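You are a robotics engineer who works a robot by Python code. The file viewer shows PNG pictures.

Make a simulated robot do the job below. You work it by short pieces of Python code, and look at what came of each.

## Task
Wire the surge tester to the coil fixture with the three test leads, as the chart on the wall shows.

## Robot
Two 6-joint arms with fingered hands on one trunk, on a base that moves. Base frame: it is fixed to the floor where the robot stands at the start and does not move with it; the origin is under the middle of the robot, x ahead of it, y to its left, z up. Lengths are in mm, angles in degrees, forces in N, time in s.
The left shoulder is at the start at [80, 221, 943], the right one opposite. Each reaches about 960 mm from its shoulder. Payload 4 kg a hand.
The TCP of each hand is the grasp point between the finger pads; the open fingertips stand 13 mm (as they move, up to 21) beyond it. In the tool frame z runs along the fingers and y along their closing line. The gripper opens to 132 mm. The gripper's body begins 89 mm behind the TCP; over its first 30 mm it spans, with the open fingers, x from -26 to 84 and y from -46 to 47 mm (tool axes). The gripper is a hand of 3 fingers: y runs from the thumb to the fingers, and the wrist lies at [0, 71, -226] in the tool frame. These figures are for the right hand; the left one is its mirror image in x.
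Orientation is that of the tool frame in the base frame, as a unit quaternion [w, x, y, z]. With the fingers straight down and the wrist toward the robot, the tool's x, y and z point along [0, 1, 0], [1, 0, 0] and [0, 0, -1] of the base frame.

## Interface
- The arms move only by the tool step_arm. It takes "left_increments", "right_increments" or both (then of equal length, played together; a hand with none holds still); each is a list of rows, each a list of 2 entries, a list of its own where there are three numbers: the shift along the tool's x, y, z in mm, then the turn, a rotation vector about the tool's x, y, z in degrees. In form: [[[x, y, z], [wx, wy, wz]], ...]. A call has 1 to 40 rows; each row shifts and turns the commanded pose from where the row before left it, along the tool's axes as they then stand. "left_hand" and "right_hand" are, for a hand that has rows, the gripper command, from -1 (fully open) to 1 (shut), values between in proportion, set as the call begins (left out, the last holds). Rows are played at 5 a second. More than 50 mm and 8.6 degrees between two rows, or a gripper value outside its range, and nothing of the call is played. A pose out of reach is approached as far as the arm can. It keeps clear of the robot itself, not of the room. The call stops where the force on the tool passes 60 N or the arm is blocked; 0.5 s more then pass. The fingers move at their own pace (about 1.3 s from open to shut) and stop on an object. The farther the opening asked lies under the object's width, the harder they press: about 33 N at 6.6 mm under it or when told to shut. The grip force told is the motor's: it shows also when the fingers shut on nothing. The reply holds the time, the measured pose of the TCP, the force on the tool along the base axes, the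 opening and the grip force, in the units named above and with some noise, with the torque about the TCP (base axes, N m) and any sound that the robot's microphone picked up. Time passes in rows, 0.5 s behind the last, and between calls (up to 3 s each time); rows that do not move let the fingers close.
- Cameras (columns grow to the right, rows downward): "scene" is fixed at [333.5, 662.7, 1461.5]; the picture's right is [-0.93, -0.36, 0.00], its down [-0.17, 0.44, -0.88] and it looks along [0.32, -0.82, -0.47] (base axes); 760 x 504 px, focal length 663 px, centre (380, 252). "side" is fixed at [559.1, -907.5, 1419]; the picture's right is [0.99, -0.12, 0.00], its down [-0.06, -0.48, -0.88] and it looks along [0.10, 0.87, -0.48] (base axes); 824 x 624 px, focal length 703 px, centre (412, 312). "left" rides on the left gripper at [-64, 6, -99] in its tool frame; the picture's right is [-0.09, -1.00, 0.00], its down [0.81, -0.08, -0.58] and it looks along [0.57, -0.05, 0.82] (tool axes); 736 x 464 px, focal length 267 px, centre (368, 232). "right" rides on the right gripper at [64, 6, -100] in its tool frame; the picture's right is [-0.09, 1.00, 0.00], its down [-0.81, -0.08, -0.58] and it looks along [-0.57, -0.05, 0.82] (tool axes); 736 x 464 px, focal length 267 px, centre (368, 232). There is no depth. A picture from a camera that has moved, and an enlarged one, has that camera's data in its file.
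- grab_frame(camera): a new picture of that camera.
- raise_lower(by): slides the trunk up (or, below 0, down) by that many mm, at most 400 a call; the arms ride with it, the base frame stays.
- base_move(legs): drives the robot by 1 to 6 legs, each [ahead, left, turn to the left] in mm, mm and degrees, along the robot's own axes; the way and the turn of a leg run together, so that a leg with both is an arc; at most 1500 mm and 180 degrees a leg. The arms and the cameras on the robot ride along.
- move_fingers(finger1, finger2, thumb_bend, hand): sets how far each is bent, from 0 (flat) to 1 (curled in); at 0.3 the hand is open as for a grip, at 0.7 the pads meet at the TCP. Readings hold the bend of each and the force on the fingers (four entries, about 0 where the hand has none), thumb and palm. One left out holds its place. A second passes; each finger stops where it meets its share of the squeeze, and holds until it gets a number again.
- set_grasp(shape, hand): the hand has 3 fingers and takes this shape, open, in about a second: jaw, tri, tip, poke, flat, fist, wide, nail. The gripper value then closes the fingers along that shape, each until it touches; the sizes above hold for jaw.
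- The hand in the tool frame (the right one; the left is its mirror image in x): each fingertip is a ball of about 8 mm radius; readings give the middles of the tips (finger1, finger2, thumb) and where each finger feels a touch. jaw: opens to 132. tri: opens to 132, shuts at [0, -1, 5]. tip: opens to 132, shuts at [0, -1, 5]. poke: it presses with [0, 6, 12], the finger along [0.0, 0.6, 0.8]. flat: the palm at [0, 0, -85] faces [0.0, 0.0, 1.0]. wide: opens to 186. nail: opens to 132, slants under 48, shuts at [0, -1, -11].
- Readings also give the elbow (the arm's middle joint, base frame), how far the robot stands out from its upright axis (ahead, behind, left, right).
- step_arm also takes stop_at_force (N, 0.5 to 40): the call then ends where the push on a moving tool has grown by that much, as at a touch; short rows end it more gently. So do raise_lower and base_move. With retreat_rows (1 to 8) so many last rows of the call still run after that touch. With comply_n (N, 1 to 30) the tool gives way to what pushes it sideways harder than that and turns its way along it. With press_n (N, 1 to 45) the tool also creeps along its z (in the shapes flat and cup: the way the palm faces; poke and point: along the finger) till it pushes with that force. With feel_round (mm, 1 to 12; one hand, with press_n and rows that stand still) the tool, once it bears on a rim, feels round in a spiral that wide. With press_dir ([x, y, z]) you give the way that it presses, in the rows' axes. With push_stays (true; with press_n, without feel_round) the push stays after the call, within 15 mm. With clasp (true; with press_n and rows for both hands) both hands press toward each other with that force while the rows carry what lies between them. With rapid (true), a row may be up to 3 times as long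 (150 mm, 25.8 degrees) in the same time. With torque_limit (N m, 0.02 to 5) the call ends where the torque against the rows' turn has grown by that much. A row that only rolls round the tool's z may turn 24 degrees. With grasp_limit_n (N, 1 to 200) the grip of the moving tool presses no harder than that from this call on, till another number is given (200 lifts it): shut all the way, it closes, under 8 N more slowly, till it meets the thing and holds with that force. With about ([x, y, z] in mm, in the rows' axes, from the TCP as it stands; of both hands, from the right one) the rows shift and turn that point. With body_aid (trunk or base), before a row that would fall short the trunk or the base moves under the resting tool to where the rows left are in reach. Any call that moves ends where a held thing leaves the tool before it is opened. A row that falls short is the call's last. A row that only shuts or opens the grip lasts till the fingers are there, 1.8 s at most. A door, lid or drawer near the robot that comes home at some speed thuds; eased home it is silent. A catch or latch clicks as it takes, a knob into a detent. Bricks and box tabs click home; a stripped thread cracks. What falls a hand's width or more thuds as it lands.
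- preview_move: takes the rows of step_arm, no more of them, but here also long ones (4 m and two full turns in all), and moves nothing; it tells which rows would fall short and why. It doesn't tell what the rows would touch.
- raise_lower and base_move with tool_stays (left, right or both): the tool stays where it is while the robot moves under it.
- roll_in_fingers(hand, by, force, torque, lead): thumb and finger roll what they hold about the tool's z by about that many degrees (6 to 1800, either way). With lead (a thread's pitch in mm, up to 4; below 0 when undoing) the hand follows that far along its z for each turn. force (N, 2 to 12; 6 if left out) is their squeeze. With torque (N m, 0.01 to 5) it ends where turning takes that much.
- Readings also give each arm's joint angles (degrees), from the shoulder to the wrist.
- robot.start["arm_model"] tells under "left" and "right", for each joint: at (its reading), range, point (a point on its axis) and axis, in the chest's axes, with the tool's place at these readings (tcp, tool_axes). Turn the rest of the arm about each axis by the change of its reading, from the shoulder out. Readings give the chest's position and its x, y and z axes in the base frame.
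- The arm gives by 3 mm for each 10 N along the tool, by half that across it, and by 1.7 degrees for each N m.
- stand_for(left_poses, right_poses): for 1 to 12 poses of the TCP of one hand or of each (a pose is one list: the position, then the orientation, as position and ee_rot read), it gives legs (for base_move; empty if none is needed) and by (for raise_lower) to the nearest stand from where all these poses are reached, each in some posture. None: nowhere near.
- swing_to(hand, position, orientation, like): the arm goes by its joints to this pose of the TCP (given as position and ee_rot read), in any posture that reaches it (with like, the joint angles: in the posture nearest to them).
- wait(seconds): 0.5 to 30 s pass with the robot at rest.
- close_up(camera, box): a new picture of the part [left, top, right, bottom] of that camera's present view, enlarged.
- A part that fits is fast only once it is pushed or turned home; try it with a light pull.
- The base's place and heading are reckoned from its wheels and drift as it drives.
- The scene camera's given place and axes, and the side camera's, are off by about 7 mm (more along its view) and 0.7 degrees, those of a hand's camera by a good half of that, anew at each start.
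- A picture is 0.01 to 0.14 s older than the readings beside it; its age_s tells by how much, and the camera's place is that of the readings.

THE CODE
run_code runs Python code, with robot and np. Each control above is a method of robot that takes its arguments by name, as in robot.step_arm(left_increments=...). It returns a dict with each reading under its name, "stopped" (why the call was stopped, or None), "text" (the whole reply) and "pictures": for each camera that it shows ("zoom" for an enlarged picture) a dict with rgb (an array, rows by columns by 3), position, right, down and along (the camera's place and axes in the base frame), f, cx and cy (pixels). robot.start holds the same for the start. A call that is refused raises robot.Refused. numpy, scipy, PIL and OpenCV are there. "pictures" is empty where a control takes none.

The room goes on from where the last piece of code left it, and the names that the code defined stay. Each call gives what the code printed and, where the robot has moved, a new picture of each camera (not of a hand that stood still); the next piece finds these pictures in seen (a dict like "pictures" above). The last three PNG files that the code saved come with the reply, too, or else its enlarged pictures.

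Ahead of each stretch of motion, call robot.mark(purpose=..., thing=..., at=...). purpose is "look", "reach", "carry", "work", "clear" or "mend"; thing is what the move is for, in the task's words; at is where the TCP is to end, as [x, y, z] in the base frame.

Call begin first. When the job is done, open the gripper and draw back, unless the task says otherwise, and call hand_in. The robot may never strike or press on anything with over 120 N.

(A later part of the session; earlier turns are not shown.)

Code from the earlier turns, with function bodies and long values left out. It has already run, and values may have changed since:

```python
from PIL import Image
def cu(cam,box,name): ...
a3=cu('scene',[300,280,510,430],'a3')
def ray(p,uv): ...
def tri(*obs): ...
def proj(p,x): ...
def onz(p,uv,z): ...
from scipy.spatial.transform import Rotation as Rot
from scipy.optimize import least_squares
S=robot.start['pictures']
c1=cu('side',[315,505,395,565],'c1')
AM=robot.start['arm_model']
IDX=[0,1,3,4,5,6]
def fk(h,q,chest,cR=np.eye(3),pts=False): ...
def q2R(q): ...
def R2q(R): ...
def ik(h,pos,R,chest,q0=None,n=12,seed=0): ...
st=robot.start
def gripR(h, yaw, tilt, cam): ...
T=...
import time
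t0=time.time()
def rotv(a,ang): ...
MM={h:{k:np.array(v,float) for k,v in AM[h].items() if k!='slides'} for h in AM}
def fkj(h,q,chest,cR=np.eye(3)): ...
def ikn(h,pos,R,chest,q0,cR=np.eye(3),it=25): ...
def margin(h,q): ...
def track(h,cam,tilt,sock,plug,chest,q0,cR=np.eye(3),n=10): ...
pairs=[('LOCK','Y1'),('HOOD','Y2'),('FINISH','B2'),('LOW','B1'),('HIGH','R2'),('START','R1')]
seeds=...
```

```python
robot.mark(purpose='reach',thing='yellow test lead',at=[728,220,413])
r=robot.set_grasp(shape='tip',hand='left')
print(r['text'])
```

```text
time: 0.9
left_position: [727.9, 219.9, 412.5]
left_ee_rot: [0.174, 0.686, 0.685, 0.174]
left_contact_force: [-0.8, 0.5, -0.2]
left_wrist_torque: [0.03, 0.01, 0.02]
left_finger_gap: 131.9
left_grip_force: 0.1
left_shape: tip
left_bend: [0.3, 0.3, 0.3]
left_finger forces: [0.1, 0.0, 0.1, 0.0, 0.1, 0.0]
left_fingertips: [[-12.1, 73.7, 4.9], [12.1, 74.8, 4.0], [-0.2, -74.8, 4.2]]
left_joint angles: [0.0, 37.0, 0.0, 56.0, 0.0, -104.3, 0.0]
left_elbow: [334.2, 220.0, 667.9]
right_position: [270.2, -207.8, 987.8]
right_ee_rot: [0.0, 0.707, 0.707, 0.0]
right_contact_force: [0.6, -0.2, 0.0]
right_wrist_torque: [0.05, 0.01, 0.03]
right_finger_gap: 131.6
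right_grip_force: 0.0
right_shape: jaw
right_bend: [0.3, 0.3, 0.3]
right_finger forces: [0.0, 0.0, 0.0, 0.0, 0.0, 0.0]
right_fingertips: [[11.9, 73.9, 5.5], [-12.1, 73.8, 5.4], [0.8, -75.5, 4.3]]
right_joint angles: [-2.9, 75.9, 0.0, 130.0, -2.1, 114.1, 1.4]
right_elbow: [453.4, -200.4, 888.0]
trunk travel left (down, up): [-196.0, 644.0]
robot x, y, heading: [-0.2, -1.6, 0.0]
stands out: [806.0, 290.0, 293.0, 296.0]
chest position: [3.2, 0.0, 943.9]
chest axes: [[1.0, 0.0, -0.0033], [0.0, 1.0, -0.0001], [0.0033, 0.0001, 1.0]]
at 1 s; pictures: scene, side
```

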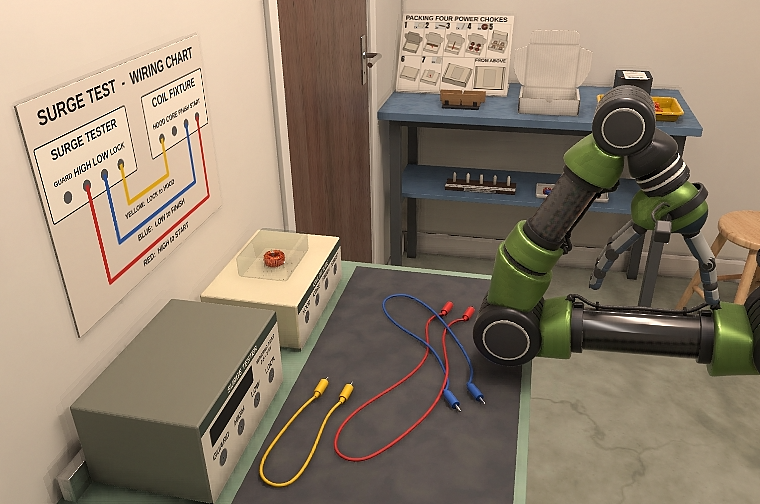

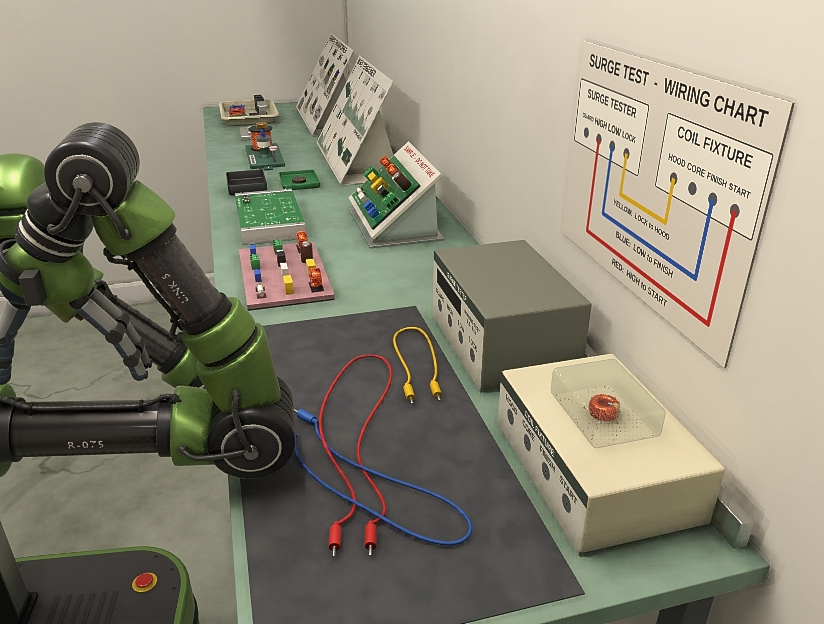

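```python
# analytic IK (spherical wrist), branch q6<0
G={}
for h in ['left','right']:
    q0=np.zeros(7);p,R,PP,AX=fkj(h,q0,np.zeros(3))
    G[h]=dict(p=p,R=R,PP=PP,AX=AX,w=R.T@(PP[4]-p),a7=R.T@AX[5])
    print(h,'wrist in tool',G[h]['w'],'axis7',G[h]['a7']);print(PP,AX)
def sang(a,b,n): return np.degrees(np.arctan2(np.cross(a,b)@n,a@b-(a@n)*(b@n)))
def ika(h,pos,R,chest,head=0,sg=-1):
    g=G[h];Rz=rotv(np.array([0,0,1.]),np.radians(-head))
    pos=Rz@(np.array(pos,float)-chest);R=Rz@R
    w=pos+R@g['w'];PP=g['PP'];AX=g['AX'];sh=PP[1]
    d=w-sh;yaw=np.degrees(np.arctan2(d[1],d[0]));q1=yaw*np.sign(AX[0][2])
    u=PP[2]-sh;f=PP[4]-PP[2];L1=np.linalg.norm(u);L2=np.linalg.norm(f);D=np.linalg.norm(d)
    c=(D*D-L1*L1-L2*L2)/(2*L1*L2)
    if c>1: return None
    b=np.arccos(c);au=np.arctan2(u[0],-u[2]);af=np.arctan2(f[0],-f[2])
    ad=np.arctan2(np.hypot(d[0],d[1]),-d[2]);a1=ad-np.arctan2(L2*np.sin(b),L1+L2*np.cos(b))
    q2=np.degrees(a1-au);q4=np.degrees(b-(af-au))
    R3=rotv(AX[0],np.radians(q1))@rotv(AX[1],np.radians(q2))@rotv(AX[2],np.radians(q4))
    M=R3.T@R@g['R'].T
    t=M@AX[5];a5,a6,a7=AX[3],AX[4],AX[5]
    q6=sg*np.degrees(np.arccos(np.clip((t@a5)*np.sign(a5@a7),-1,1)))
    v=rotv(a6,np.radians(q6))@a7;q5=sang(v,t,a5)
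    M7=(rotv(a5,np.radians(q5))@rotv(a6,np.radians(q6))).T@M
    q7=sang(a6,M7@a6,a7)
    return np.array([q1,q2,0,q4,q5,q6,q7])
print(ika('left',np.array([700,-40,806.]),gripR('left',-86.5,30,-1),np.array([3,0,1294.])))
print(ika('right',np.array([742,-12,837.]),gripR('right',8.3,30,1),np.array([3,0,1294.])))
def rollR(R,yaw,roll):
    a=np.array([np.cos(np.radians(yaw)),np.sin(np.radians(yaw)),0]);return rotv(a,np.radians(roll))@R
def mg(h,q):
    if q is None: return -99
    r=MM[h]['range'][IDX];x=q[IDX];m=np.minimum(x-r[:,0],r[:,1]-x);m[2]=min(x[2]-18,147-x[2]);return m.min()
def best(ch,head,tilts,hands,verbose=False,rolls=(0,)):
    out={}
    for h in hands:
      for cam in [1,-1]:
        for tl in tilts:
            Q={k:ika(h,T[k][0],gripR(h,T[k][1],tl,cam),ch,head) for k in T}
            for s,p in [('LOCK','Y1'),('HOOD','Y2'),('FINISH','B2'),('LOW','B1'),('HIGH','R2'),('START','R1')]:
                m=min(mg(h,Q[s]),mg(h,Q[p]))
                if m>-20 and abs(Q[s][6]-Q[p][6])>185: m-=30
                if p not in out or m>out[p][0]: out[p]=(m,h,cam,tl,Q[p],Q[s])
    return out
res=[];t0=time.time()
for hands in [('left',),('right',),('left','right')]:
  res=[]
  for bx in [0,100]:
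    for by in [-300,-150,0,150,300]:
      for bz in [1340,1440]:
        o=best(np.array([bx,by,bz],float),0,[20],hands);res.append((min(v[0] for v in o.values()),bx,by,bz,{k:(int(v[0]),v[1][0],v[2]) for k,v in o.items()}))
  res.sort(key=lambda a:-a[0]);print(hands)
  for x in res[:4]: print(x)
print(time.time()-t0)
```

```text
left wrist in tool [  -0.03   70.63 -225.64] axis7 [ 0.    0.64 -0.77]
[[  76.5   220.8   104.  ]
 [  76.9   220.8     0.4 ]
 [ 116.04  220.84 -374.39]
 [  78.41  220.85 -483.96]
 [  79.16  220.8  -716.52]
 [  79.38  220.89 -786.52]] [[-0. -0.  1.]
 [ 0. -1. -0.]
 [ 0. -1. -0.]
 [-0. -0.  1.]
 [ 0. -1. -0.]
 [-0. -0.  1.]]
right wrist in tool [   0.02   70.79 -225.6 ] axis7 [ 0.   -0.64  0.77]
[[  76.5  -220.9   104.  ]
 [  76.9  -220.9     0.4 ]
 [ 116.02 -220.83 -374.44]
 [  78.38 -220.88 -484.05]
 [  79.17 -220.8  -716.62]
 [  79.4  -220.8  -786.64]] [[ 0.  0. -1.]
 [-0. -1. -0.]
 [-0. -1. -0.]
 [ 0.  0. -1.]
 [-0. -1. -0.]
 [ 0.  0. -1.]]
[ -15.69   29.73    0.     68.59   11.18  -51.18 -152.85]
[-12.33  31.96   0.    70.07  39.77 -73.91  81.44]
('left',)
(np.float64(-21.227437709588543), 100, -300, 1340, {'Y1': (-15, 'l', 1), 'Y2': (-21, 'l', 1), 'B2': (-16, 'l', 1), 'B1': (-12, 'l', 1), 'R2': (21, 'l', -1), 'R1': (16, 'l', -1)})
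(np.float64(-22.880941616953777), 100, -300, 1440, {'Y1': (-22, 'l', -1), 'Y2': (0, 'l', 1), 'B2': (-4, 'l', 1), 'B1': (0, 'l', 1), 'R2': (21, 'l', -1), 'R1': (0, 'l', 1)})
(np.float64(-28.043074100599), 100, -150, 1340, {'Y1': (5, 'l', -1), 'Y2': (7, 'l', -1), 'B2': (-28, 'l', 1), 'B1': (-15, 'l', -1), 'R2': (18, 'l', -1), 'R1': (-2, 'l', 1)})
(np.float64(-32.03837745972578), 0, -300, 1340, {'Y1': (-30, 'l', -1), 'Y2': (-32, 'l', -1), 'B2': (-11, 'l', 1), 'B1': (-7, 'l', 1), 'R2': (14, 'l', -1), 'R1': (-7, 'l', 1)})
('right',)
(np.float64(-11.91670963539616), 100, 0, 1440, {'Y1': (-3, 'r', 1), 'Y2': (-4, 'r', 1), 'B2': (6, 'r', -1), 'B1': (-3, 'r', -1), 'R2': (-11, 'r', -1), 'R1': (-9, 'r', -1)})
(np.float64(-15.368724703970713), 100, 0, 1340, {'Y1': (-3, 'r', -1), 'Y2': (-15, 'r', 1), 'B2': (-4, 'r', -1), 'B1': (-13, 'r', -1), 'R2': (-4, 'r', 1), 'R1': (-4, 'r', 1)})
(np.float64(-21.199202657352686), 100, 150, 1340, {'Y1': (-15, 'r', -1), 'Y2': (-21, 'r', -1), 'B2': (-17, 'r', -1), 'B1': (-13, 'r', -1), 'R2': (23, 'r', 1), 'R1': (15, 'r', 1)})
(np.float64(-23.030188227253944), 0, 0, 1340, {'Y1': (-13, 'r', 1), 'Y2': (-15, 'r', 1), 'B2': (-4, 'r', -1), 'B1': (-23, 'r', 1), 'R2': (-5, 'r', 1), 'R1': (-16, 'r', -1)})
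('left', 'right')
(np.float64(-6.274654978501488), 100, 0, 1340, {'Y1': (8, 'l', -1), 'Y2': (-6, 'l', 1), 'B2': (-4, 'r', -1), 'B1': (-1, 'l', -1), 'R2': (9, 'l', -1), 'R1': (-4, 'r', 1)})
(np.float64(-9.4970058406643), 100, 0, 1440, {'Y1': (16, 'l', -1), 'Y2': (7, 'l', 1), 'B2': (6, 'r', -1), 'B1': (13, 'l', -1), 'R2': (21, 'l', -1), 'R1': (-9, 'r', -1)})
(np.float64(-12.399877412223049), 100, -150, 1440, {'Y1': (1, 'l', -1), 'Y2': (0, 'l', 1), 'B2': (-12, 'r', 1), 'B1': (-1, 'l', -1), 'R2': (30, 'l', -1), 'R1': (-8, 'r', 1)})
(np.float64(-16.644267370998136), 0, 0, 1340, {'Y1': (-13, 'r', 1), 'Y2': (-15, 'r', 1), 'B2': (-4, 'r', -1), 'B1': (7, 'l', -1), 'R2': (20, 'l', -1), 'R1': (-16, 'r', -1)})
1.171367883682251
at 1 s; pictures: none, as the robot has not moved
```

```python
def ikv(h,pos,R,CH,HD):
    # vectorised over stands
    g=G[h];n=len(HD);Rz=Rot.from_euler('z',-HD[:,None],degrees=True).as_matrix()
    p=np.einsum('nij,nj->ni',Rz,np.array(pos,float)-CH);Rr=Rz@R
    w=p+Rr@g['w'];PP=g['PP'];AX=g['AX'];d=w-PP[1]
    yaw=np.arctan2(d[:,1],d[:,0]);u=PP[2]-PP[1];f=PP[4]-PP[2];L1=np.linalg.norm(u);L2=np.linalg.norm(f)
    c=((d*d).sum(1)-L1*L1-L2*L2)/(2*L1*L2);b=np.arccos(np.clip(c,-1,1))
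    au=np.arctan2(u[0],-u[2]);af=np.arctan2(f[0],-f[2])
    q2=np.arctan2(np.hypot(d[:,0],d[:,1]),-d[:,2])-np.arctan2(L2*np.sin(b),L1+L2*np.cos(b))-au;q4=b-(af-au);q1=yaw*np.sign(AX[0][2])
    rv=lambda a,q:Rot.from_rotvec(np.outer(q,a/np.linalg.norm(a))).as_matrix()
    M=(rv(AX[0],q1)@rv(AX[1],q2)@rv(AX[2],q4)).transpose(0,2,1)@Rr@g['R'].T
    a5,a6,a7=AX[3:];t=M@a7;q6=-np.arccos(np.clip(t@a5,-1,1));v=rv(a6,q6)@a7
    sa=lambda a,b,n:np.arctan2(np.cross(a,b)@n,(a*b).sum(-1)-(a@n)*(b@n))
    q5=sa(v,t,a5);M7=(rv(a5,q5)@rv(a6,q6)).transpose(0,2,1)@M;q7=sa(np.tile(a6,(n,1)),M7@a6,a7)
    Q=np.degrees(np.c_[q1,q2,q4,q5,q6,q7]);r=MM[h]['range'][IDX].copy();r[2,0]=22
    m=np.minimum(Q-r[:,0],r[:,1]-Q).min(1);m[c>1]=-99
    return Q,m
import itertools
ST=np.array(list(itertools.product([0,50,100,150,200],range(-400,401,50),[1340,1390,1440,1490,1540],[-45,-30,-15,0,15,30,45])),float)
CH=ST[:,:3];HD=ST[:,3]
def scores(h,tilts,rolls):
    out={}
    for cam in [1,-1]:
        for tl in tilts:
            QP={k:ikv(h,T[k][0],gripR(h,T[k][1],tl,cam),CH,HD) for k in ['Y1','Y2','B1','B2','R1','R2']}
            for ro in rolls:
                QS={k:ikv(h,T[k][0],rollR(gripR(h,T[k][1],tl,cam),T[k][1],ro),CH,HD) for k in ['LOCK','HOOD','LOW','FINISH','HIGH','START']}
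                for s,p in pairs:
                    m=np.minimum(QP[p][1],QS[s][1])-40*(np.abs(QP[p][0][:,5]-QS[s][0][:,5])>190)
                    out.setdefault(p,[]).append((m,(h[0],cam,tl,ro)))
    return out
for tilts in [[12],[20],[30]]:
  SC={h:scores(h,tilts,[-25,0,25]) for h in ['left','right']}
  for hands in [('left',),('right',),('left','right')]:
    M={p:np.array([m for h in hands for m,_ in SC[h][p]]) for _,p in pairs};L={p:[l for h in hands for _,l in SC[h][p]] for _,p in pairs}
    tot=np.min([M[p].max(0) for p in M],0);print(tilts,hands)
    for i in np.argsort(-tot)[:3]: print('  ',ST[i],int(tot[i]),{p:(int(M[p][:,i].max()),)+L[p][M[p][:,i].argmax()][:2]+(L[p][M[p][:,i].argmax()][3],) for p in M})
```

```text
[12] ('left',)
   [ 200. -350. 1540.  -30.] 26 {'Y1': (38, 'l', -1, 25), 'Y2': (32, 'l', -1, 0), 'B2': (28, 'l', 1, -25), 'B1': (32, 'l', 1, 25), 'R2': (32, 'l', -1, 0), 'R1': (26, 'l', -1, -25)}
   [ 200.    0. 1540.  -45.] 26 {'Y1': (36, 'l', -1, -25), 'Y2': (30, 'l', -1, -25), 'B2': (31, 'l', -1, -25), 'B1': (27, 'l', -1, -25), 'R2': (43, 'l', -1, -25), 'R1': (26, 'l', 1, -25)}
   [ 200. -250. 1540.  -45.] 22 {'Y1': (27, 'l', -1, 25), 'Y2': (22, 'l', -1, 0), 'B2': (27, 'l', 1, -25), 'B1': (28, 'l', 1, 25), 'R2': (34, 'l', -1, 25), 'R1': (33, 'l', -1, -25)}
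[12] ('right',)
   [ 200. -250. 1540.   45.] 25 {'Y1': (37, 'r', 1, 25), 'Y2': (42, 'r', 1, 0), 'B2': (35, 'r', -1, 25), 'B1': (25, 'r', -1, 25), 'R2': (31, 'r', 1, 25), 'R1': (30, 'r', 1, 0)}
   [ 200.  -50. 1540.   30.] 22 {'Y1': (39, 'r', 1, 25), 'Y2': (32, 'r', 1, 0), 'B2': (28, 'r', -1, -25), 'B1': (32, 'r', -1, 25), 'R2': (32, 'r', 1, -25), 'R1': (22, 'r', 1, -25)}
   [ 200. -300. 1540.   45.] 20 {'Y1': (24, 'r', 1, 25), 'Y2': (31, 'r', 1, 25), 'B2': (41, 'r', -1, 25), 'B1': (25, 'r', -1, 25), 'R2': (20, 'r', 1, 25), 'R1': (36, 'r', 1, 0)}
[12] ('left', 'right')
   [ 200. -350. 1540.  -30.] 26 {'Y1': (38, 'l', -1, 25), 'Y2': (32, 'l', -1, 0), 'B2': (28, 'l', 1, -25), 'B1': (32, 'l', 1, 25), 'R2': (32, 'l', -1, 0), 'R1': (26, 'l', -1, -25)}
   [ 200.    0. 1540.  -45.] 26 {'Y1': (36, 'l', -1, -25), 'Y2': (30, 'l', -1, -25), 'B2': (31, 'l', -1, -25), 'B1': (27, 'l', -1, -25), 'R2': (43, 'l', -1, -25), 'R1': (26, 'l', 1, -25)}
   [ 200. -250. 1540.   45.] 25 {'Y1': (37, 'r', 1, 25), 'Y2': (42, 'r', 1, 0), 'B2': (35, 'r', -1, 25), 'B1': (25, 'r', -1, 25), 'R2': (31, 'r', 1, 25), 'R1': (30, 'r', 1, 0)}
[20] ('left',)
   [ 200. -300. 1540.  -30.] 31 {'Y1': (35, 'l', -1, 25), 'Y2': (31, 'l', -1, 0), 'B2': (35, 'l', 1, -25), 'B1': (36, 'l', 1, 25), 'R2': (35, 'l', -1, 0), 'R1': (33, 'l', -1, -25)}
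   [ 200. -300. 1540.  -15.] 30 {'Y1': (30, 'l', -1, 25), 'Y2': (30, 'l', -1, 0), 'B2': (31, 'l', 1, -25), 'B1': (38, 'l', 1, 25), 'R2': (43, 'l', -1, -25), 'R1': (37, 'l', -1, -25)}
   [ 150. -200. 1540.  -45.] 27 {'Y1': (29, 'l', -1, 25), 'Y2': (27, 'l', -1, 0), 'B2': (27, 'l', 1, -25), 'B1': (35, 'l', 1, 25), 'R2': (41, 'l', -1, 25), 'R1': (38, 'l', -1, -25)}
[20] ('right',)
   [ 200.    0. 1540.   30.] 29 {'Y1': (36, 'r', 1, 25), 'Y2': (32, 'r', 1, 0), 'B2': (34, 'r', -1, -25), 'B1': (36, 'r', -1, 25), 'R2': (34, 'r', 1, -25), 'R1': (29, 'r', 1, -25)}
   [ 150.   50. 1540.   30.] 29 {'Y1': (29, 'r', 1, 25), 'Y2': (30, 'r', 1, 0), 'B2': (31, 'r', -1, -25), 'B1': (38, 'r', -1, 25), 'R2': (36, 'r', 1, -25), 'R1': (38, 'r', 1, -25)}
   [ 200. -100. 1540.   15.] 26 {'Y1': (27, 'r', 1, 25), 'Y2': (35, 'r', 1, 0), 'B2': (32, 'r', -1, -25), 'B1': (26, 'r', -1, 25), 'R2': (29, 'r', 1, 25), 'R1': (33, 'r', 1, 0)}
[20] ('left', 'right')
   [ 200. -300. 1540.  -30.] 31 {'Y1': (35, 'l', -1, 25), 'Y2': (31, 'l', -1, 0), 'B2': (35, 'l', 1, -25), 'B1': (36, 'l', 1, 25), 'R2': (35, 'l', -1, 0), 'R1': (33, 'l', -1, -25)}
   [ 200. -300. 1540.  -15.] 30 {'Y1': (30, 'l', -1, 25), 'Y2': (30, 'l', -1, 0), 'B2': (31, 'l', 1, -25), 'B1': (38, 'l', 1, 25), 'R2': (43, 'l', -1, -25), 'R1': (37, 'l', -1, -25)}
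   [ 200.    0. 1540.   30.] 29 {'Y1': (36, 'r', 1, 25), 'Y2': (32, 'r', 1, 0), 'B2': (34, 'r', -1, -25), 'B1': (36, 'r', -1, 25), 'R2': (34, 'r', 1, -25), 'R1': (29, 'r', 1, -25)}
[30] ('left',)
   [ 200. -350. 1540.  -30.] 23 {'Y1': (29, 'l', -1, 0), 'Y2': (25, 'l', -1, -25), 'B2': (37, 'l', 1, -25), 'B1': (37, 'l', 1, 25), 'R2': (28, 'l', -1, 25), 'R1': (23, 'l', -1, -25)}
   [ 150. -400. 1540.  -30.] 23 {'Y1': (23, 'l', -1, 0), 'Y2': (26, 'l', -1, 0), 'B2': (42, 'l', 1, 0), 'B1': (36, 'l', 1, 25), 'R2': (36, 'l', -1, 25), 'R1': (32, 'l', -1, -25)}
   [ 200. -400. 1540.  -15.] 23 {'Y1': (32, 'l', -1, 0), 'Y2': (39, 'l', -1, -25), 'B2': (42, 'l', 1, -25), 'B1': (46, 'l', 1, 25), 'R2': (27, 'l', -1, 25), 'R1': (23, 'l', -1, -25)}
[30] ('right',)
   [ 200. -100. 1540.   30.] 31 {'Y1': (31, 'r', 1, 25), 'Y2': (38, 'r', 1, 0), 'B2': (36, 'r', -1, -25), 'B1': (40, 'r', -1, 25), 'R2': (34, 'r', 1, 25), 'R1': (38, 'r', 1, -25)}
   [ 200. -150. 1540.   45.] 30 {'Y1': (36, 'r', 1, 25), 'Y2': (40, 'r', 1, 0), 'B2': (32, 'r', -1, -25), 'B1': (36, 'r', -1, 25), 'R2': (30, 'r', 1, 25), 'R1': (34, 'r', 1, -25)}
   [ 150. -150. 1540.   45.] 29 {'Y1': (29, 'r', 1, 25), 'Y2': (36, 'r', 1, 0), 'B2': (38, 'r', -1, -25), 'B1': (42, 'r', -1, 25), 'R2': (36, 'r', 1, 25), 'R1': (37, 'r', 1, -25)}
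[30] ('left', 'right')
   [ 200. -100. 1540.   30.] 31 {'Y1': (31, 'r', 1, 25), 'Y2': (38, 'r', 1, 0), 'B2': (36, 'r', -1, -25), 'B1': (40, 'r', -1, 25), 'R2': (34, 'r', 1, 25), 'R1': (38, 'r', 1, -25)}
   [ 200. -100. 1490.   30.] 31 {'Y1': (41, 'r', 1, 25), 'Y2': (37, 'r', 1, 0), 'B2': (32, 'r', -1, -25), 'B1': (36, 'r', -1, 25), 'R2': (31, 'l', -1, -25), 'R1': (31, 'r', 1, -25)}
   [ 200. -150. 1540.   45.] 30 {'Y1': (36, 'r', 1, 25), 'Y2': (40, 'r', 1, 0), 'B2': (32, 'r', -1, -25), 'B1': (36, 'r', -1, 25), 'R2': (30, 'r', 1, 25), 'R1': (34, 'r', 1, -25)}
at 1 s; pictures: none, as the robot has not moved
```

```python
from scipy.spatial.transform import Slerp
last=r
def pose(h='left',rr=None):
    rr=rr or last
    return np.array(rr[h+'_position'],float),q2R(rr[h+'_ee_rot'])
def rows_from(p,R,poses):
    out=[]
    for p2,R2 in poses:
        out.append([(R.T@(np.array(p2)-p)).tolist(),np.degrees(Rot.from_matrix(R.T@R2).as_rotvec()).tolist()]);p,R=np.array(p2),R2
    return out
def rmax(rows): return max(np.linalg.norm(x[0]) for x in rows),max(np.linalg.norm(x[1]) for x in rows)
def ease(n,a=0.25):
    t=(np.arange(n)+.5)/n;v=np.minimum(1,np.minimum(t,1-t)/a);v=np.sin(v*np.pi/2);return np.cumsum(v)/v.sum()
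def gap2cmd(g): return 1-2*g/132
def brief(r,h='left'):
    print('t',r['time'],'stopped',r['stopped'])
    for k in ['position','ee_rot','contact_force','wrist_torque','finger_gap','grip_force','finger forces','fingertips','joint angles']: print(' ',k,r[h+'_'+k])
    print('  chest',r['chest position'],r['robot x, y, heading'])
    for l in r['text'].split('\n'):
        if not l.startswith(('left_','right_','time','trunk','robot x','stands','chest')): print('  >',l)
ch=np.array(last['chest position']);g=G['left']
def planar(wx,wz,q6):
    def f(x):
        return (fkj('left',[0,x[0],0,x[1],0,q6,0],ch)[2][4]-np.array([wx,0,wz]))[[0,2]]
    x=least_squares(f,[10,90]).x;return np.array([0,x[0],0,x[1],0,q6,0])
p0,R0=pose();pm,Rm,PP,_=fkj('left',last['left_joint angles'],ch);off=p0-pm
poses=[]
for s in ease(14):
    q=planar(PP[4][0]+(205-PP[4][0])*s,PP[4][2],-104.3);p,R,P2,_=fkj('left',q,ch);poses.append((p+off,R));print(q[IDX],p+off,P2[2])
rows=rows_from(p0,R0,poses);print(rmax(rows))
print(robot.preview_move(left_increments=rows)['text'])
```

```text
[   0.     35.04   59.39    0.   -104.3     0.  ] [724.48 219.9  413.75] [327.34 220.84 659.92]
[   0.     30.03   67.82    0.   -104.3     0.  ] [712.33 219.9  417.32] [301.54 220.84 639.4 ]
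[   0.     23.55   78.15    0.   -104.3     0.  ] [690.11 219.9  422.3 ] [265.73 220.84 616.36]
[   0.     16.94   87.97    0.   -104.3     0.  ] [661.07 219.89 427.23] [226.77 220.84 597.18]
[   0.     10.65   96.63    0.   -104.3     0.  ] [628.57 219.89 431.29] [187.85 220.84 583.2 ]
[   0.      4.49  104.4     0.   -104.3     0.  ] [593.15 219.89 434.27] [148.48 220.84 573.73]
[   0.     -1.67  111.45    0.   -104.3     0.  ] [555.02 219.88 435.98] [108.33 220.84 568.53]
[   0.     -7.93  117.85    0.   -104.3     0.  ] [514.17 219.88 436.27] [ 67.16 220.83 567.69]
[   0.    -14.39  123.65    0.   -104.3     0.  ] [470.4  219.88 434.99] [ 24.87 220.83 571.54]
[   0.    -21.13  128.85    0.   -104.3     0.  ] [423.36 219.88 432.09] [-18.48 220.83 580.59]
[   0.    -28.21  133.4     0.   -104.3     0.  ] [372.54 219.87 427.69] [-62.56 220.82 595.52]
[   0.    -34.92  136.91    0.   -104.3     0.  ] [323.04 219.87 422.73] [-102.33  220.82  614.57]
[   0.    -39.74  138.98    0.   -104.3     0.  ] [286.5  219.87 419.  ] [-129.41  220.81  631.08]
[   0.    -41.49  139.64    0.   -104.3     0.  ] [272.98 219.87 417.66] [-138.91  220.81  637.65]
(np.float64(51.01172979339554), np.float64(3.8442286511712975))
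every row is in reach
left fingertips at the last pose, as now bent (base frame): [[336.0, 209.0, 455.0], [336.0, 233.0, 455.0], [213.0, 221.0, 372.0]]
at 1 s; pictures: scene, side
```

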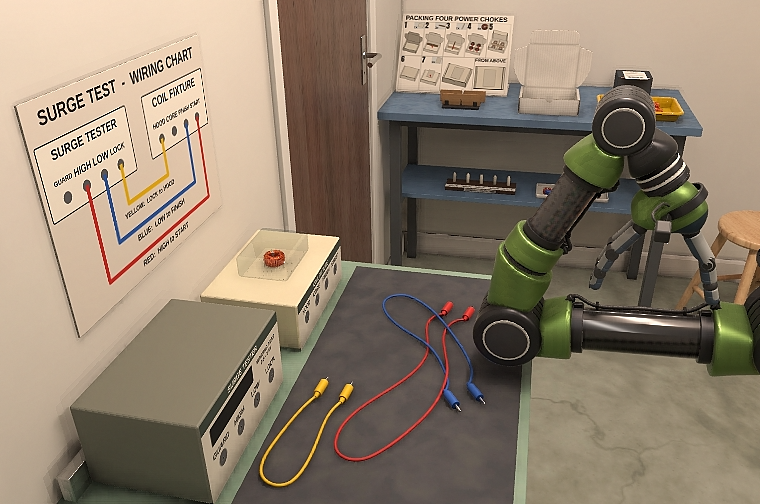

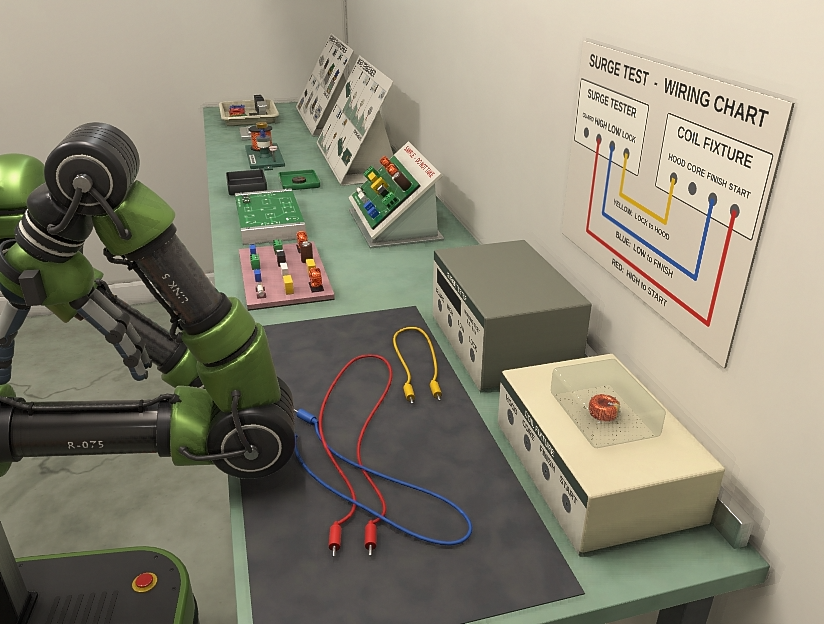

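```python
poses=[]
for s in ease(16):
    q=planar(PP[4][0]+(205-PP[4][0])*s,PP[4][2],-104.3-4*s);p,R,P2,_=fkj('left',q,ch);poses.append((p+off,R))
rows=rows_from(p0,R0,poses);print(rmax(rows))
robot.mark(purpose='reach',thing='yellow test lead',at=poses[-1][0].tolist())
last=robot.step_arm(left_increments=rows,left_hand=gap2cmd(26));brief(last);print(last['left_bend'])
```

```text
(np.float64(46.768903634031176), np.float64(3.128375965423965))
t 4.7 stopped None
  position [256.1, 218.2, 415.7]
  ee_rot [0.185, 0.682, 0.682, 0.186]
  contact_force [-0.4, 0.3, 0.3]
  wrist_torque [0.0, 0.02, -0.02]
  finger_gap 26.9
  grip_force 0.1
  finger forces [0.1, 0.0, 0.1, 0.0, 0.0, 0.1]
  fingertips [[-12.1, 20.1, 4.7], [12.3, 20.0, 4.8], [-0.3, -21.8, 4.3]]
  joint angles [-1.2, -41.9, 0.0, 139.5, 0.2, -107.1, 1.2]
  chest [1.5, 0.9, 943.1] [-0.2, -1.6, 0.0]
  > left joints allow a turn about the tool's z of: [210.0, -10.0]
[0.63, 0.63, 0.62]
at 5 s; pictures: scene, left, side
```

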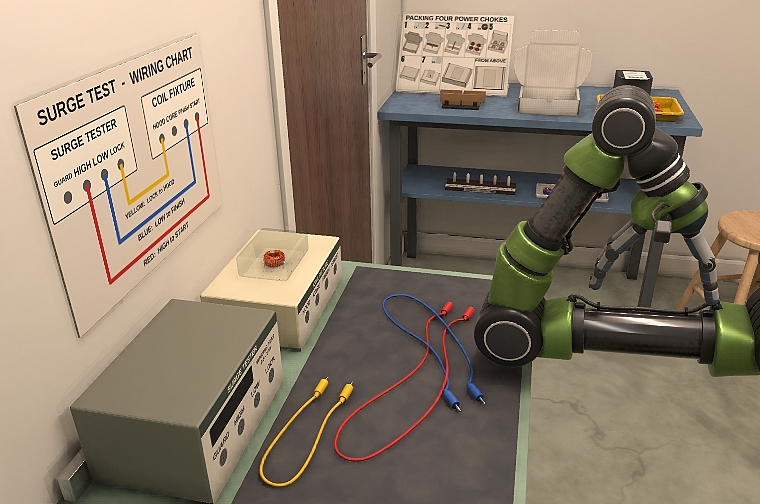

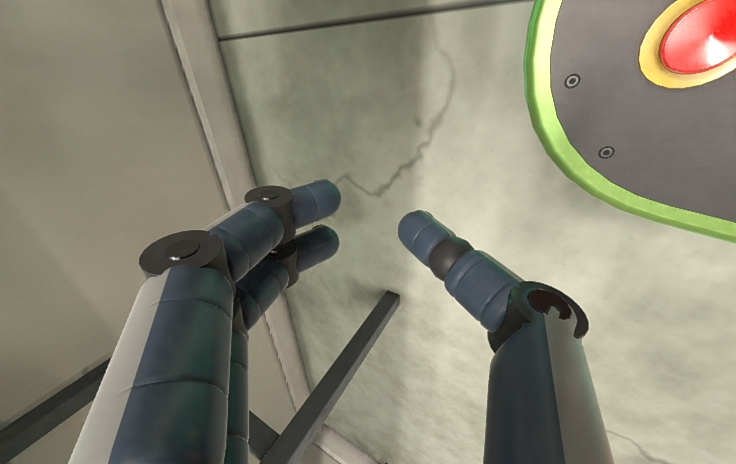

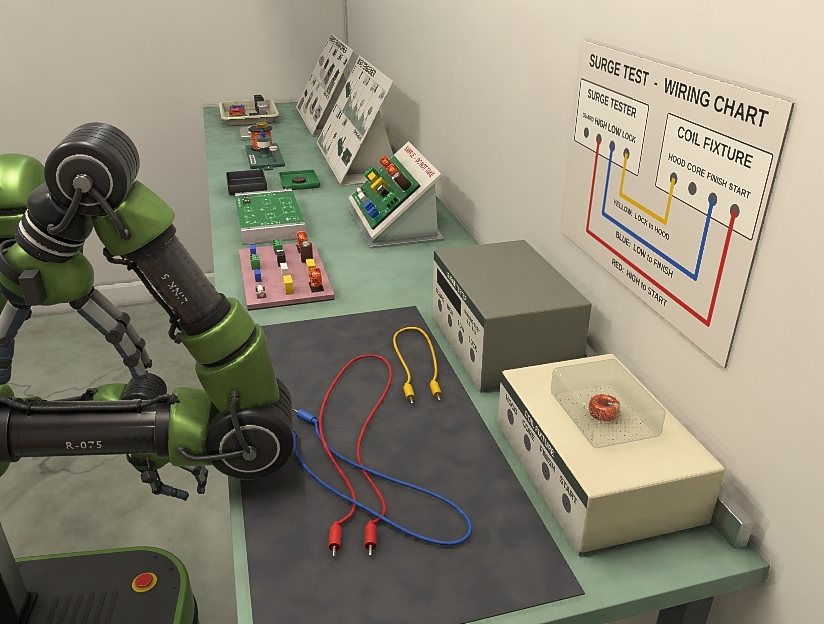

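```python
np.set_printoptions(precision=2,suppress=True,linewidth=170)
def cu(cam,box,name=None):
    r=robot.close_up(camera=cam,box=[float(b) for b in box]);p=r['pictures']['zoom']
    if name: Image.fromarray(p['rgb']).save(name+'.png')
    return p
d1=cu('side',[120,440,230,520],'d1')
d2=cu('left',[120,150,620,400],'d2')
d3=cu('side',[535,470,595,530],'d3')
pL,RL=pose();cl=seen['left']
print(RL.T@(cl['position']-pL),RL.T@cl['right'],RL.T@cl['down'],RL.T@cl['along'])
for t in last['left_fingertips']: print(proj(cl,pL+RL@t),proj(d2,pL+RL@t),proj(d1,pL+RL@t))
```

```text
[-64.76   6.97 -97.6 ] [-0.09 -1.   -0.  ] [ 0.82 -0.08 -0.57] [ 0.57 -0.05  0.82]
[325.35 192.82] [302.31 111.03] [656.38 365.59]
[325.51 238.86] [302.56 178.79] [668.23 303.79]
[417.44 224.11] [437.88 157.09] [536.74 404.16]
at 5 s; pictures: d1.png, d2.png, d3.png
```

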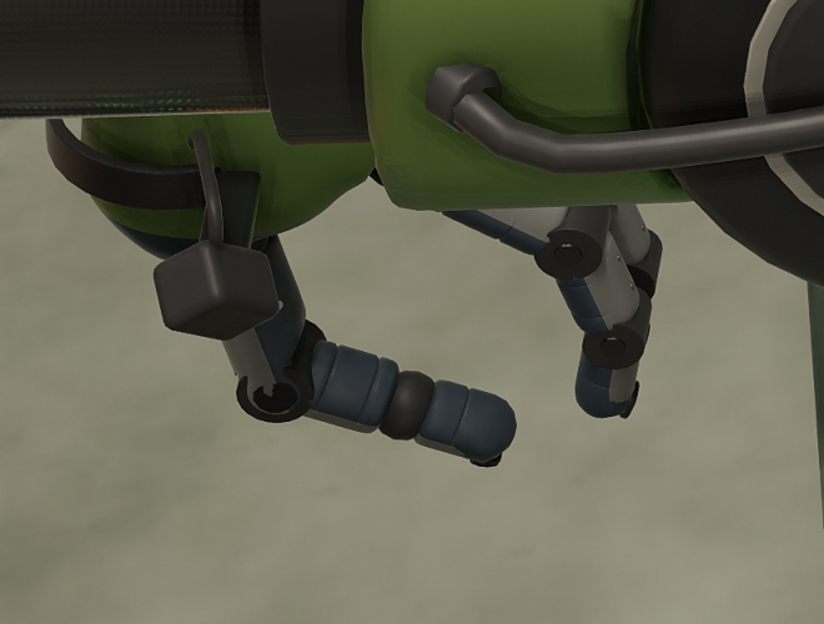

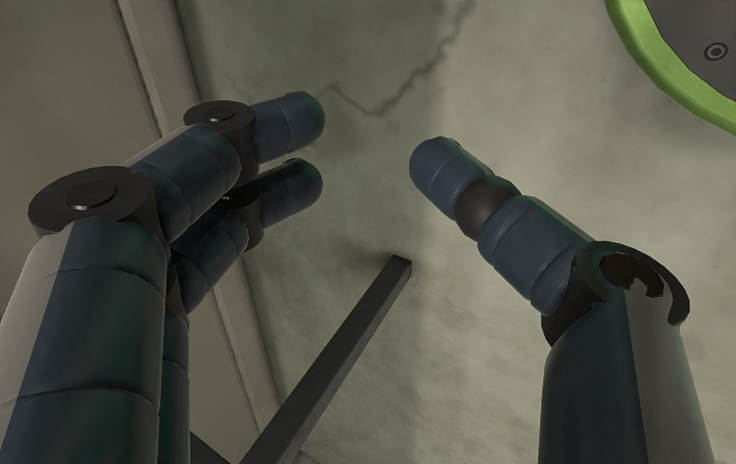

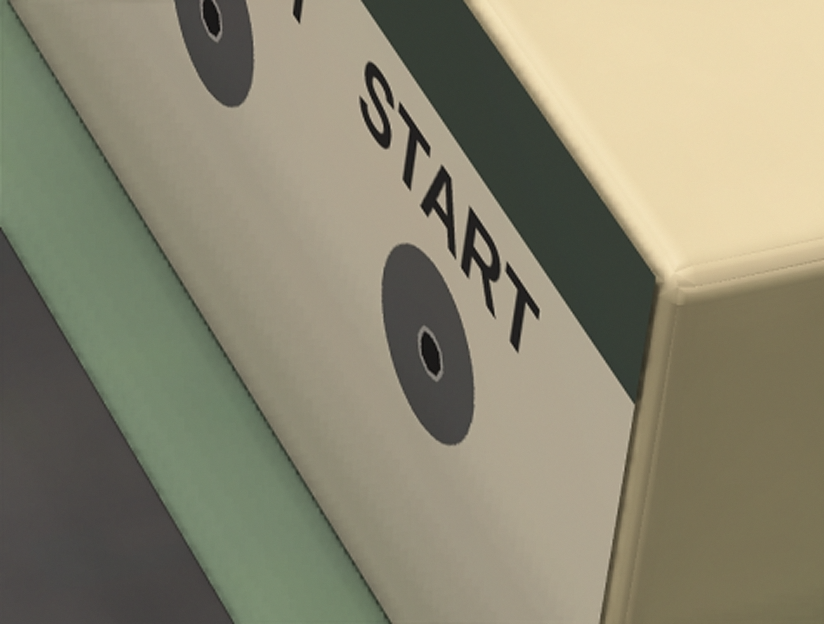

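```python
def onplane(p,uv,p0,n):
    o,d=ray(p,uv);return o+d*((np.array(p0)-o)@n)/(d@n)
def tool_x(p,uv,x): return RL.T@(onplane(p,uv,pL+RL@np.array([x,0,0]),RL[:,0])-pL)
for nm,uv,x in [('tip1',(297,120),-12),('tip2',(296,185),12),('thumb',(437,165),0),('dj',(219,117),-21),('pj',(91,198),-23),('tj',(630,275),-11),('tdj',(487,205),0)]: print(nm,tool_x(d2,uv,x))
print()
for nm,uv,x in [('tip1',(603,390),-12),('thumb',(482,425),0),('dj',(612,345),-21),('pj',(567,253),-23),('tj',(274,397),-11),('tdj',(408,405),0),('cam',(218,290),-64)]: print(nm,tool_x(d1,uv,x))
print('leg foot',onz(seen['left'],(392,295),0),onz(S['left'],(395,316),0))
print('base front',[onz(seen['left'],uv,z) for uv in [(527,70),(545,150),(640,215)] for z in [250,300]])
print('base side',[onz(seen['side'],uv,z) for uv in [(145,582)] for z in [250,300]],tri((seen['side'],(145,580)),(seen['left'],(715,33))))
e1=cu('right',[440,130,640,330],'e1')
e2=cu('left',[0,230,440,464],'e2')
```

```text
tip1 [-12.    20.85  -0.72]
tip2 [12.   21.54  0.92]
thumb [  0.   -20.98   0.29]
dj [-21.    35.63 -18.8 ]
pj [-23.    45.06 -50.89]
tj [-11.   -48.01 -48.61]
tdj [ -0.   -31.84 -17.15]

tip1 [-12.     3.4    3.35]
thumb [  0.   -38.36   1.83]
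dj [-21.    21.35 -13.47]
pj [-23.    33.35 -46.52]
tj [-11.   -67.15 -45.16]
tdj [  0.   -49.32 -15.42]
cam [ -64.    -15.1  -112.37]
leg foot [368.27 720.09   0.  ] [802.2  792.29   0.  ]
base front [array([226.67, 157.56, 250.  ]), array([223.91, 156.72, 300.  ]), array([193.4 , 207.86, 250.  ]), array([197.21, 197.09, 300.  ]), array([116.55, 237.87, 250.  ]), array([135.53, 221.18, 300.  ])]
base side [array([137.73, 132.45, 250.  ]), array([155.75,  87.97, 300.  ])] (array([141.56, 130.87, 257.09]), [2.196990852000937, 2.196990852000946])
at 5 s; pictures: e1.png, e2.png
```

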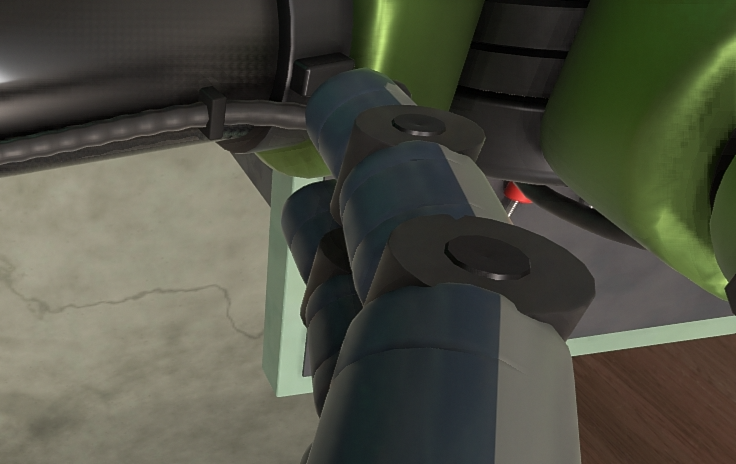

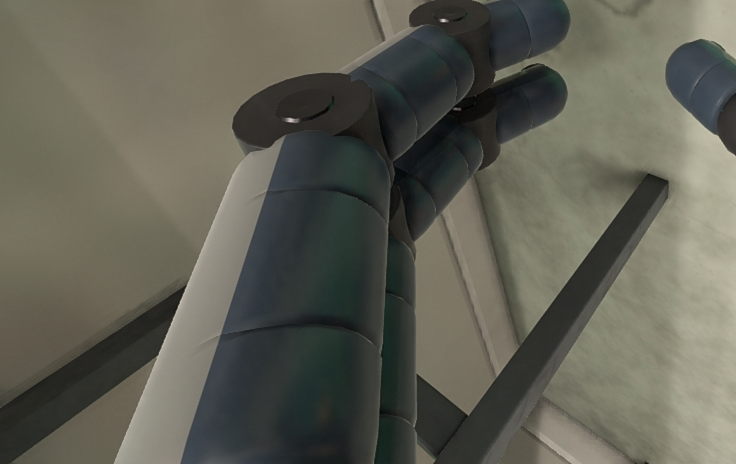

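```python
print('right leg?',[onz(S['right'],uv,z) for uv in [(484,195)] for z in [0,200,400]],onz(S['right'],(500,300),765),onz(S['right'],(517,298),797))
ST=np.array(list(itertools.product([100,150,200],range(-400,201,50),[1344,1440,1490,1540,1580],[-45,-30,-15,0,15,30])),float)
CH=ST[:,:3];HD=ST[:,3]
SC={h:scores(h,[7],[-15,0,15]) for h in ['left','right']}
for hands,cams in [(('left',),(-1,)),(('left',),(1,-1)),(('right',),(1,-1)),(('left','right'),(-1,))]:
    M={p:np.array([m for h in hands for m,l in SC[h][p] if l[1] in cams]) for _,p in pairs};L={p:[l for h in hands for _,l in SC[h][p] if l[1] in cams] for _,p in pairs}
    tot=np.min([M[p].max(0) for p in M],0);print(hands,cams)
    for i in np.argsort(-tot)[:10]: print('  ',ST[i],int(tot[i]),{p:(int(M[p][:,i].max()),)+L[p][M[p][:,i].argmax()][:2]+(L[p][M[p][:,i].argmax()][3],) for p in M})
```

```text
right leg? [array([ 746.06, -749.05,    0.  ]), array([ 659.34, -637.59,  200.  ]), array([ 572.62, -526.13,  400.  ])] [ 475.86 -538.88  765.  ] [ 482.07 -497.11  797.  ]
('left',) (-1,)
   [ 200. -100. 1490.  -30.] 15 {'Y1': (18, 'l', -1, -15), 'Y2': (15, 'l', -1, -15), 'B2': (17, 'l', -1, -15), 'B1': (16, 'l', -1, -15), 'R2': (30, 'l', -1, -15), 'R1': (19, 'l', -1, -15)}
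   [ 150.  -50. 1490.  -45.] 13 {'Y1': (17, 'l', -1, -15), 'Y2': (16, 'l', -1, -15), 'B2': (18, 'l', -1, -15), 'B1': (14, 'l', -1, -15), 'R2': (29, 'l', -1, -15), 'R1': (13, 'l', -1, -15)}
   [ 200.  -50. 1490.  -45.] 13 {'Y1': (21, 'l', -1, -15), 'Y2': (13, 'l', -1, -15), 'B2': (14, 'l', -1, -15), 'B1': (20, 'l', -1, -15), 'R2': (30, 'l', -1, -15), 'R1': (17, 'l', -1, -15)}
   [ 200.    0. 1490.  -45.] 10 {'Y1': (17, 'l', -1, -15), 'Y2': (12, 'l', -1, -15), 'B2': (16, 'l', -1, -15), 'B1': (21, 'l', -1, -15), 'R2': (26, 'l', -1, -15), 'R1': (10, 'l', -1, -15)}
   [ 200. -300. 1580.  -45.] 10 {'Y1': (22, 'l', -1, 15), 'Y2': (16, 'l', -1, -15), 'B2': (11, 'l', -1, -15), 'B1': (10, 'l', -1, -15), 'R2': (32, 'l', -1, 15), 'R1': (32, 'l', -1, -15)}
   [ 200. -350. 1580.  -45.] 9 {'Y1': (15, 'l', -1, 15), 'Y2': (9, 'l', -1, 0), 'B2': (11, 'l', -1, -15), 'B1': (9, 'l', -1, -15), 'R2': (26, 'l', -1, 15), 'R1': (21, 'l', -1, -15)}
   [ 200.  -50. 1540.  -45.] 9 {'Y1': (25, 'l', -1, -15), 'Y2': (21, 'l', -1, -15), 'B2': (23, 'l', -1, -15), 'B1': (26, 'l', -1, -15), 'R2': (38, 'l', -1, -15), 'R1': (9, 'l', -1, -15)}
   [ 200. -350. 1580.  -30.] 9 {'Y1': (40, 'l', -1, 15), 'Y2': (35, 'l', -1, 0), 'B2': (10, 'l', -1, -15), 'B1': (9, 'l', -1, -15), 'R2': (37, 'l', -1, 0), 'R1': (34, 'l', -1, -15)}
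   [ 200. -400. 1580.  -30.] 8 {'Y1': (34, 'l', -1, 15), 'Y2': (29, 'l', -1, 0), 'B2': (9, 'l', -1, -15), 'B1': (8, 'l', -1, -15), 'R2': (23, 'l', -1, -15), 'R1': (9, 'l', -1, -15)}
   [ 150.  -50. 1440.  -45.] 8 {'Y1': (14, 'l', -1, -15), 'Y2': (8, 'l', -1, -15), 'B2': (9, 'l', -1, -15), 'B1': (8, 'l', -1, -15), 'R2': (22, 'l', -1, -15), 'R1': (13, 'l', -1, -15)}
('left',) (1, -1)
   [ 200. -350. 1580.  -30.] 30 {'Y1': (40, 'l', -1, 15), 'Y2': (35, 'l', -1, 0), 'B2': (30, 'l', 1, -15), 'B1': (34, 'l', 1, 15), 'R2': (37, 'l', -1, 0), 'R1': (34, 'l', -1, -15)}
   [ 200.  -50. 1540.  -45.] 21 {'Y1': (25, 'l', -1, -15), 'Y2': (21, 'l', -1, -15), 'B2': (23, 'l', -1, -15), 'B1': (26, 'l', -1, -15), 'R2': (38, 'l', -1, -15), 'R1': (21, 'l', 1, -15)}
   [ 200. -100. 1540.  -30.] 21 {'Y1': (21, 'l', -1, -15), 'Y2': (23, 'l', -1, -15), 'B2': (21, 'l', -1, -15), 'B1': (23, 'l', 1, -15), 'R2': (37, 'l', -1, -15), 'R1': (21, 'l', 1, -15)}
   [ 200.  -50. 1580.  -45.] 19 {'Y1': (29, 'l', -1, -15), 'Y2': (28, 'l', -1, -15), 'B2': (20, 'l', 1, -15), 'B1': (31, 'l', -1, -15), 'R2': (42, 'l', -1, -15), 'R1': (19, 'l', 1, -15)}
   [ 150.  -50. 1540.  -45.] 19 {'Y1': (19, 'l', -1, -15), 'Y2': (24, 'l', -1, -15), 'B2': (19, 'l', 1, -15), 'B1': (25, 'l', 1, -15), 'R2': (37, 'l', -1, -15), 'R1': (21, 'l', 1, -15)}
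   [ 200. -300. 1580.  -45.] 16 {'Y1': (22, 'l', -1, 15), 'Y2': (16, 'l', -1, -15), 'B2': (26, 'l', 1, -15), 'B1': (21, 'l', 1, 15), 'R2': (32, 'l', -1, 15), 'R1': (32, 'l', -1, -15)}
   [ 150.    0. 1490.  -45.] 15 {'Y1': (19, 'l', -1, -15), 'Y2': (15, 'l', -1, -15), 'B2': (19, 'l', -1, -15), 'B1': (19, 'l', -1, -15), 'R2': (26, 'l', -1, -15), 'R1': (17, 'l', 1, -15)}
   [ 150. -250. 1580.  -45.] 15 {'Y1': (15, 'l', 1, -15), 'Y2': (31, 'l', -1, 0), 'B2': (33, 'l', 1, -15), 'B1': (32, 'l', 1, 15), 'R2': (36, 'l', -1, 15), 'R1': (29, 'l', -1, -15)}
   [ 200.    0. 1540.  -45.] 15 {'Y1': (25, 'l', -1, -15), 'Y2': (20, 'l', -1, -15), 'B2': (15, 'l', -1, -15), 'B1': (29, 'l', -1, -15), 'R2': (34, 'l', -1, -15), 'R1': (21, 'l', 1, -15)}
   [ 200. -100. 1490.  -30.] 15 {'Y1': (18, 'l', -1, -15), 'Y2': (15, 'l', -1, -15), 'B2': (17, 'l', -1, -15), 'B1': (16, 'l', 1, -15), 'R2': (30, 'l', -1, -15), 'R1': (19, 'l', -1, -15)}
('right',) (1, -1)
   [ 200.  -50. 1580.   30.] 30 {'Y1': (39, 'r', 1, 15), 'Y2': (35, 'r', 1, 0), 'B2': (30, 'r', -1, -15), 'B1': (34, 'r', -1, 15), 'R2': (36, 'r', 1, 0), 'R1': (34, 'r', 1, -15)}
   [ 200.  200. 1540.   30.] 19 {'Y1': (19, 'r', 1, -15), 'Y2': (23, 'r', 1, -15), 'B2': (22, 'r', 1, -15), 'B1': (22, 'r', 1, -15), 'R2': (21, 'r', -1, -15), 'R1': (20, 'r', -1, -15)}
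   [ 150.  200. 1540.   30.] 14 {'Y1': (15, 'r', 1, -15), 'Y2': (19, 'r', 1, -15), 'B2': (14, 'r', -1, -15), 'B1': (23, 'r', -1, -15), 'R2': (20, 'r', -1, -15), 'R1': (14, 'r', -1, -15)}
   [ 200.    0. 1580.   30.] 13 {'Y1': (13, 'r', -1, -15), 'Y2': (31, 'r', 1, 0), 'B2': (31, 'r', -1, -15), 'B1': (33, 'r', -1, 15), 'R2': (23, 'r', 1, -15), 'R1': (32, 'r', 1, -15)}
   [ 150.  100. 1580.   30.] 12 {'Y1': (12, 'r', -1, -15), 'Y2': (12, 'r', -1, -15), 'B2': (26, 'r', -1, 0), 'B1': (41, 'r', -1, 15), 'R2': (19, 'r', -1, 0), 'R1': (14, 'r', -1, 0)}
   [ 200.   50. 1580.   30.] 12 {'Y1': (12, 'r', -1, -15), 'Y2': (20, 'r', 1, 15), 'B2': (27, 'r', -1, -15), 'B1': (35, 'r', -1, 15), 'R2': (17, 'r', -1, 0), 'R1': (23, 'r', 1, -15)}
   [ 200.  150. 1580.   15.] 12 {'Y1': (15, 'r', -1, -15), 'Y2': (12, 'r', -1, -15), 'B2': (27, 'r', -1, 0), 'B1': (43, 'r', -1, 15), 'R2': (32, 'r', 1, -15), 'R1': (14, 'r', -1, -15)}
   [ 200.  200. 1490.   30.] 11 {'Y1': (17, 'r', 1, -15), 'Y2': (15, 'r', 1, -15), 'B2': (17, 'r', 1, -15), 'B1': (15, 'r', 1, -15), 'R2': (13, 'r', -1, -15), 'R1': (11, 'r', -1, -15)}
   [ 200.  100. 1580.   15.] 11 {'Y1': (11, 'r', -1, -15), 'Y2': (12, 'r', -1, -15), 'B2': (32, 'r', -1, 0), 'B1': (41, 'r', -1, 15), 'R2': (38, 'r', 1, -15), 'R1': (17, 'r', -1, -15)}
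   [ 150.  200. 1490.   30.] 11 {'Y1': (13, 'r', 1, -15), 'Y2': (17, 'r', 1, -15), 'B2': (16, 'r', 1, -15), 'B1': (22, 'r', -1, -15), 'R2': (11, 'r', -1, -15), 'R1': (11, 'r', -1, -15)}
('left', 'right') (-1,)
   [ 200. -100. 1490.  -30.] 15 {'Y1': (18, 'l', -1, -15), 'Y2': (15, 'l', -1, -15), 'B2': (17, 'l', -1, -15), 'B1': (16, 'l', -1, -15), 'R2': (30, 'l', -1, -15), 'R1': (19, 'l', -1, -15)}
   [ 150.  -50. 1490.  -45.] 13 {'Y1': (17, 'l', -1, -15), 'Y2': (16, 'l', -1, -15), 'B2': (18, 'l', -1, -15), 'B1': (14, 'l', -1, -15), 'R2': (29, 'l', -1, -15), 'R1': (13, 'l', -1, -15)}
   [ 200.  -50. 1490.  -45.] 13 {'Y1': (21, 'l', -1, -15), 'Y2': (13, 'l', -1, -15), 'B2': (14, 'l', -1, -15), 'B1': (20, 'l', -1, -15), 'R2': (30, 'l', -1, -15), 'R1': (17, 'l', -1, -15)}
   [ 150.  100. 1580.   30.] 12 {'Y1': (12, 'r', -1, -15), 'Y2': (12, 'r', -1, -15), 'B2': (26, 'r', -1, 0), 'B1': (41, 'r', -1, 15), 'R2': (19, 'r', -1, 0), 'R1': (14, 'r', -1, 0)}
   [ 200.  150. 1580.   15.] 12 {'Y1': (15, 'r', -1, -15), 'Y2': (12, 'r', -1, -15), 'B2': (27, 'r', -1, 0), 'B1': (43, 'r', -1, 15), 'R2': (20, 'r', -1, 0), 'R1': (14, 'r', -1, -15)}
   [ 200.  100. 1580.   15.] 11 {'Y1': (11, 'r', -1, -15), 'Y2': (12, 'r', -1, -15), 'B2': (32, 'r', -1, 0), 'B1': (41, 'r', -1, 15), 'R2': (16, 'r', -1, 0), 'R1': (17, 'r', -1, -15)}
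   [ 200.  -50. 1580.   30.] 11 {'Y1': (15, 'r', -1, 0), 'Y2': (13, 'r', -1, -15), 'B2': (30, 'r', -1, -15), 'B1': (34, 'r', -1, 15), 'R2': (12, 'r', -1, 15), 'R1': (11, 'r', -1, -15)}
   [ 200.    0. 1580.   30.] 11 {'Y1': (13, 'r', -1, -15), 'Y2': (11, 'r', -1, -15), 'B2': (31, 'r', -1, -15), 'B1': (33, 'r', -1, 15), 'R2': (14, 'r', -1, 0), 'R1': (13, 'r', -1, -15)}
   [ 200.    0. 1490.  -45.] 10 {'Y1': (17, 'l', -1, -15), 'Y2': (12, 'l', -1, -15), 'B2': (16, 'l', -1, -15), 'B1': (21, 'l', -1, -15), 'R2': (26, 'l', -1, -15), 'R1': (10, 'l', -1, -15)}
   [ 200. -300. 1580.  -45.] 10 {'Y1': (22, 'l', -1, 15), 'Y2': (16, 'l', -1, -15), 'B2': (11, 'l', -1, -15), 'B1': (10, 'l', -1, -15), 'R2': (32, 'l', -1, 15), 'R1': (32, 'l', -1, -15)}
at 5 s; pictures: none, as the robot has not moved
```

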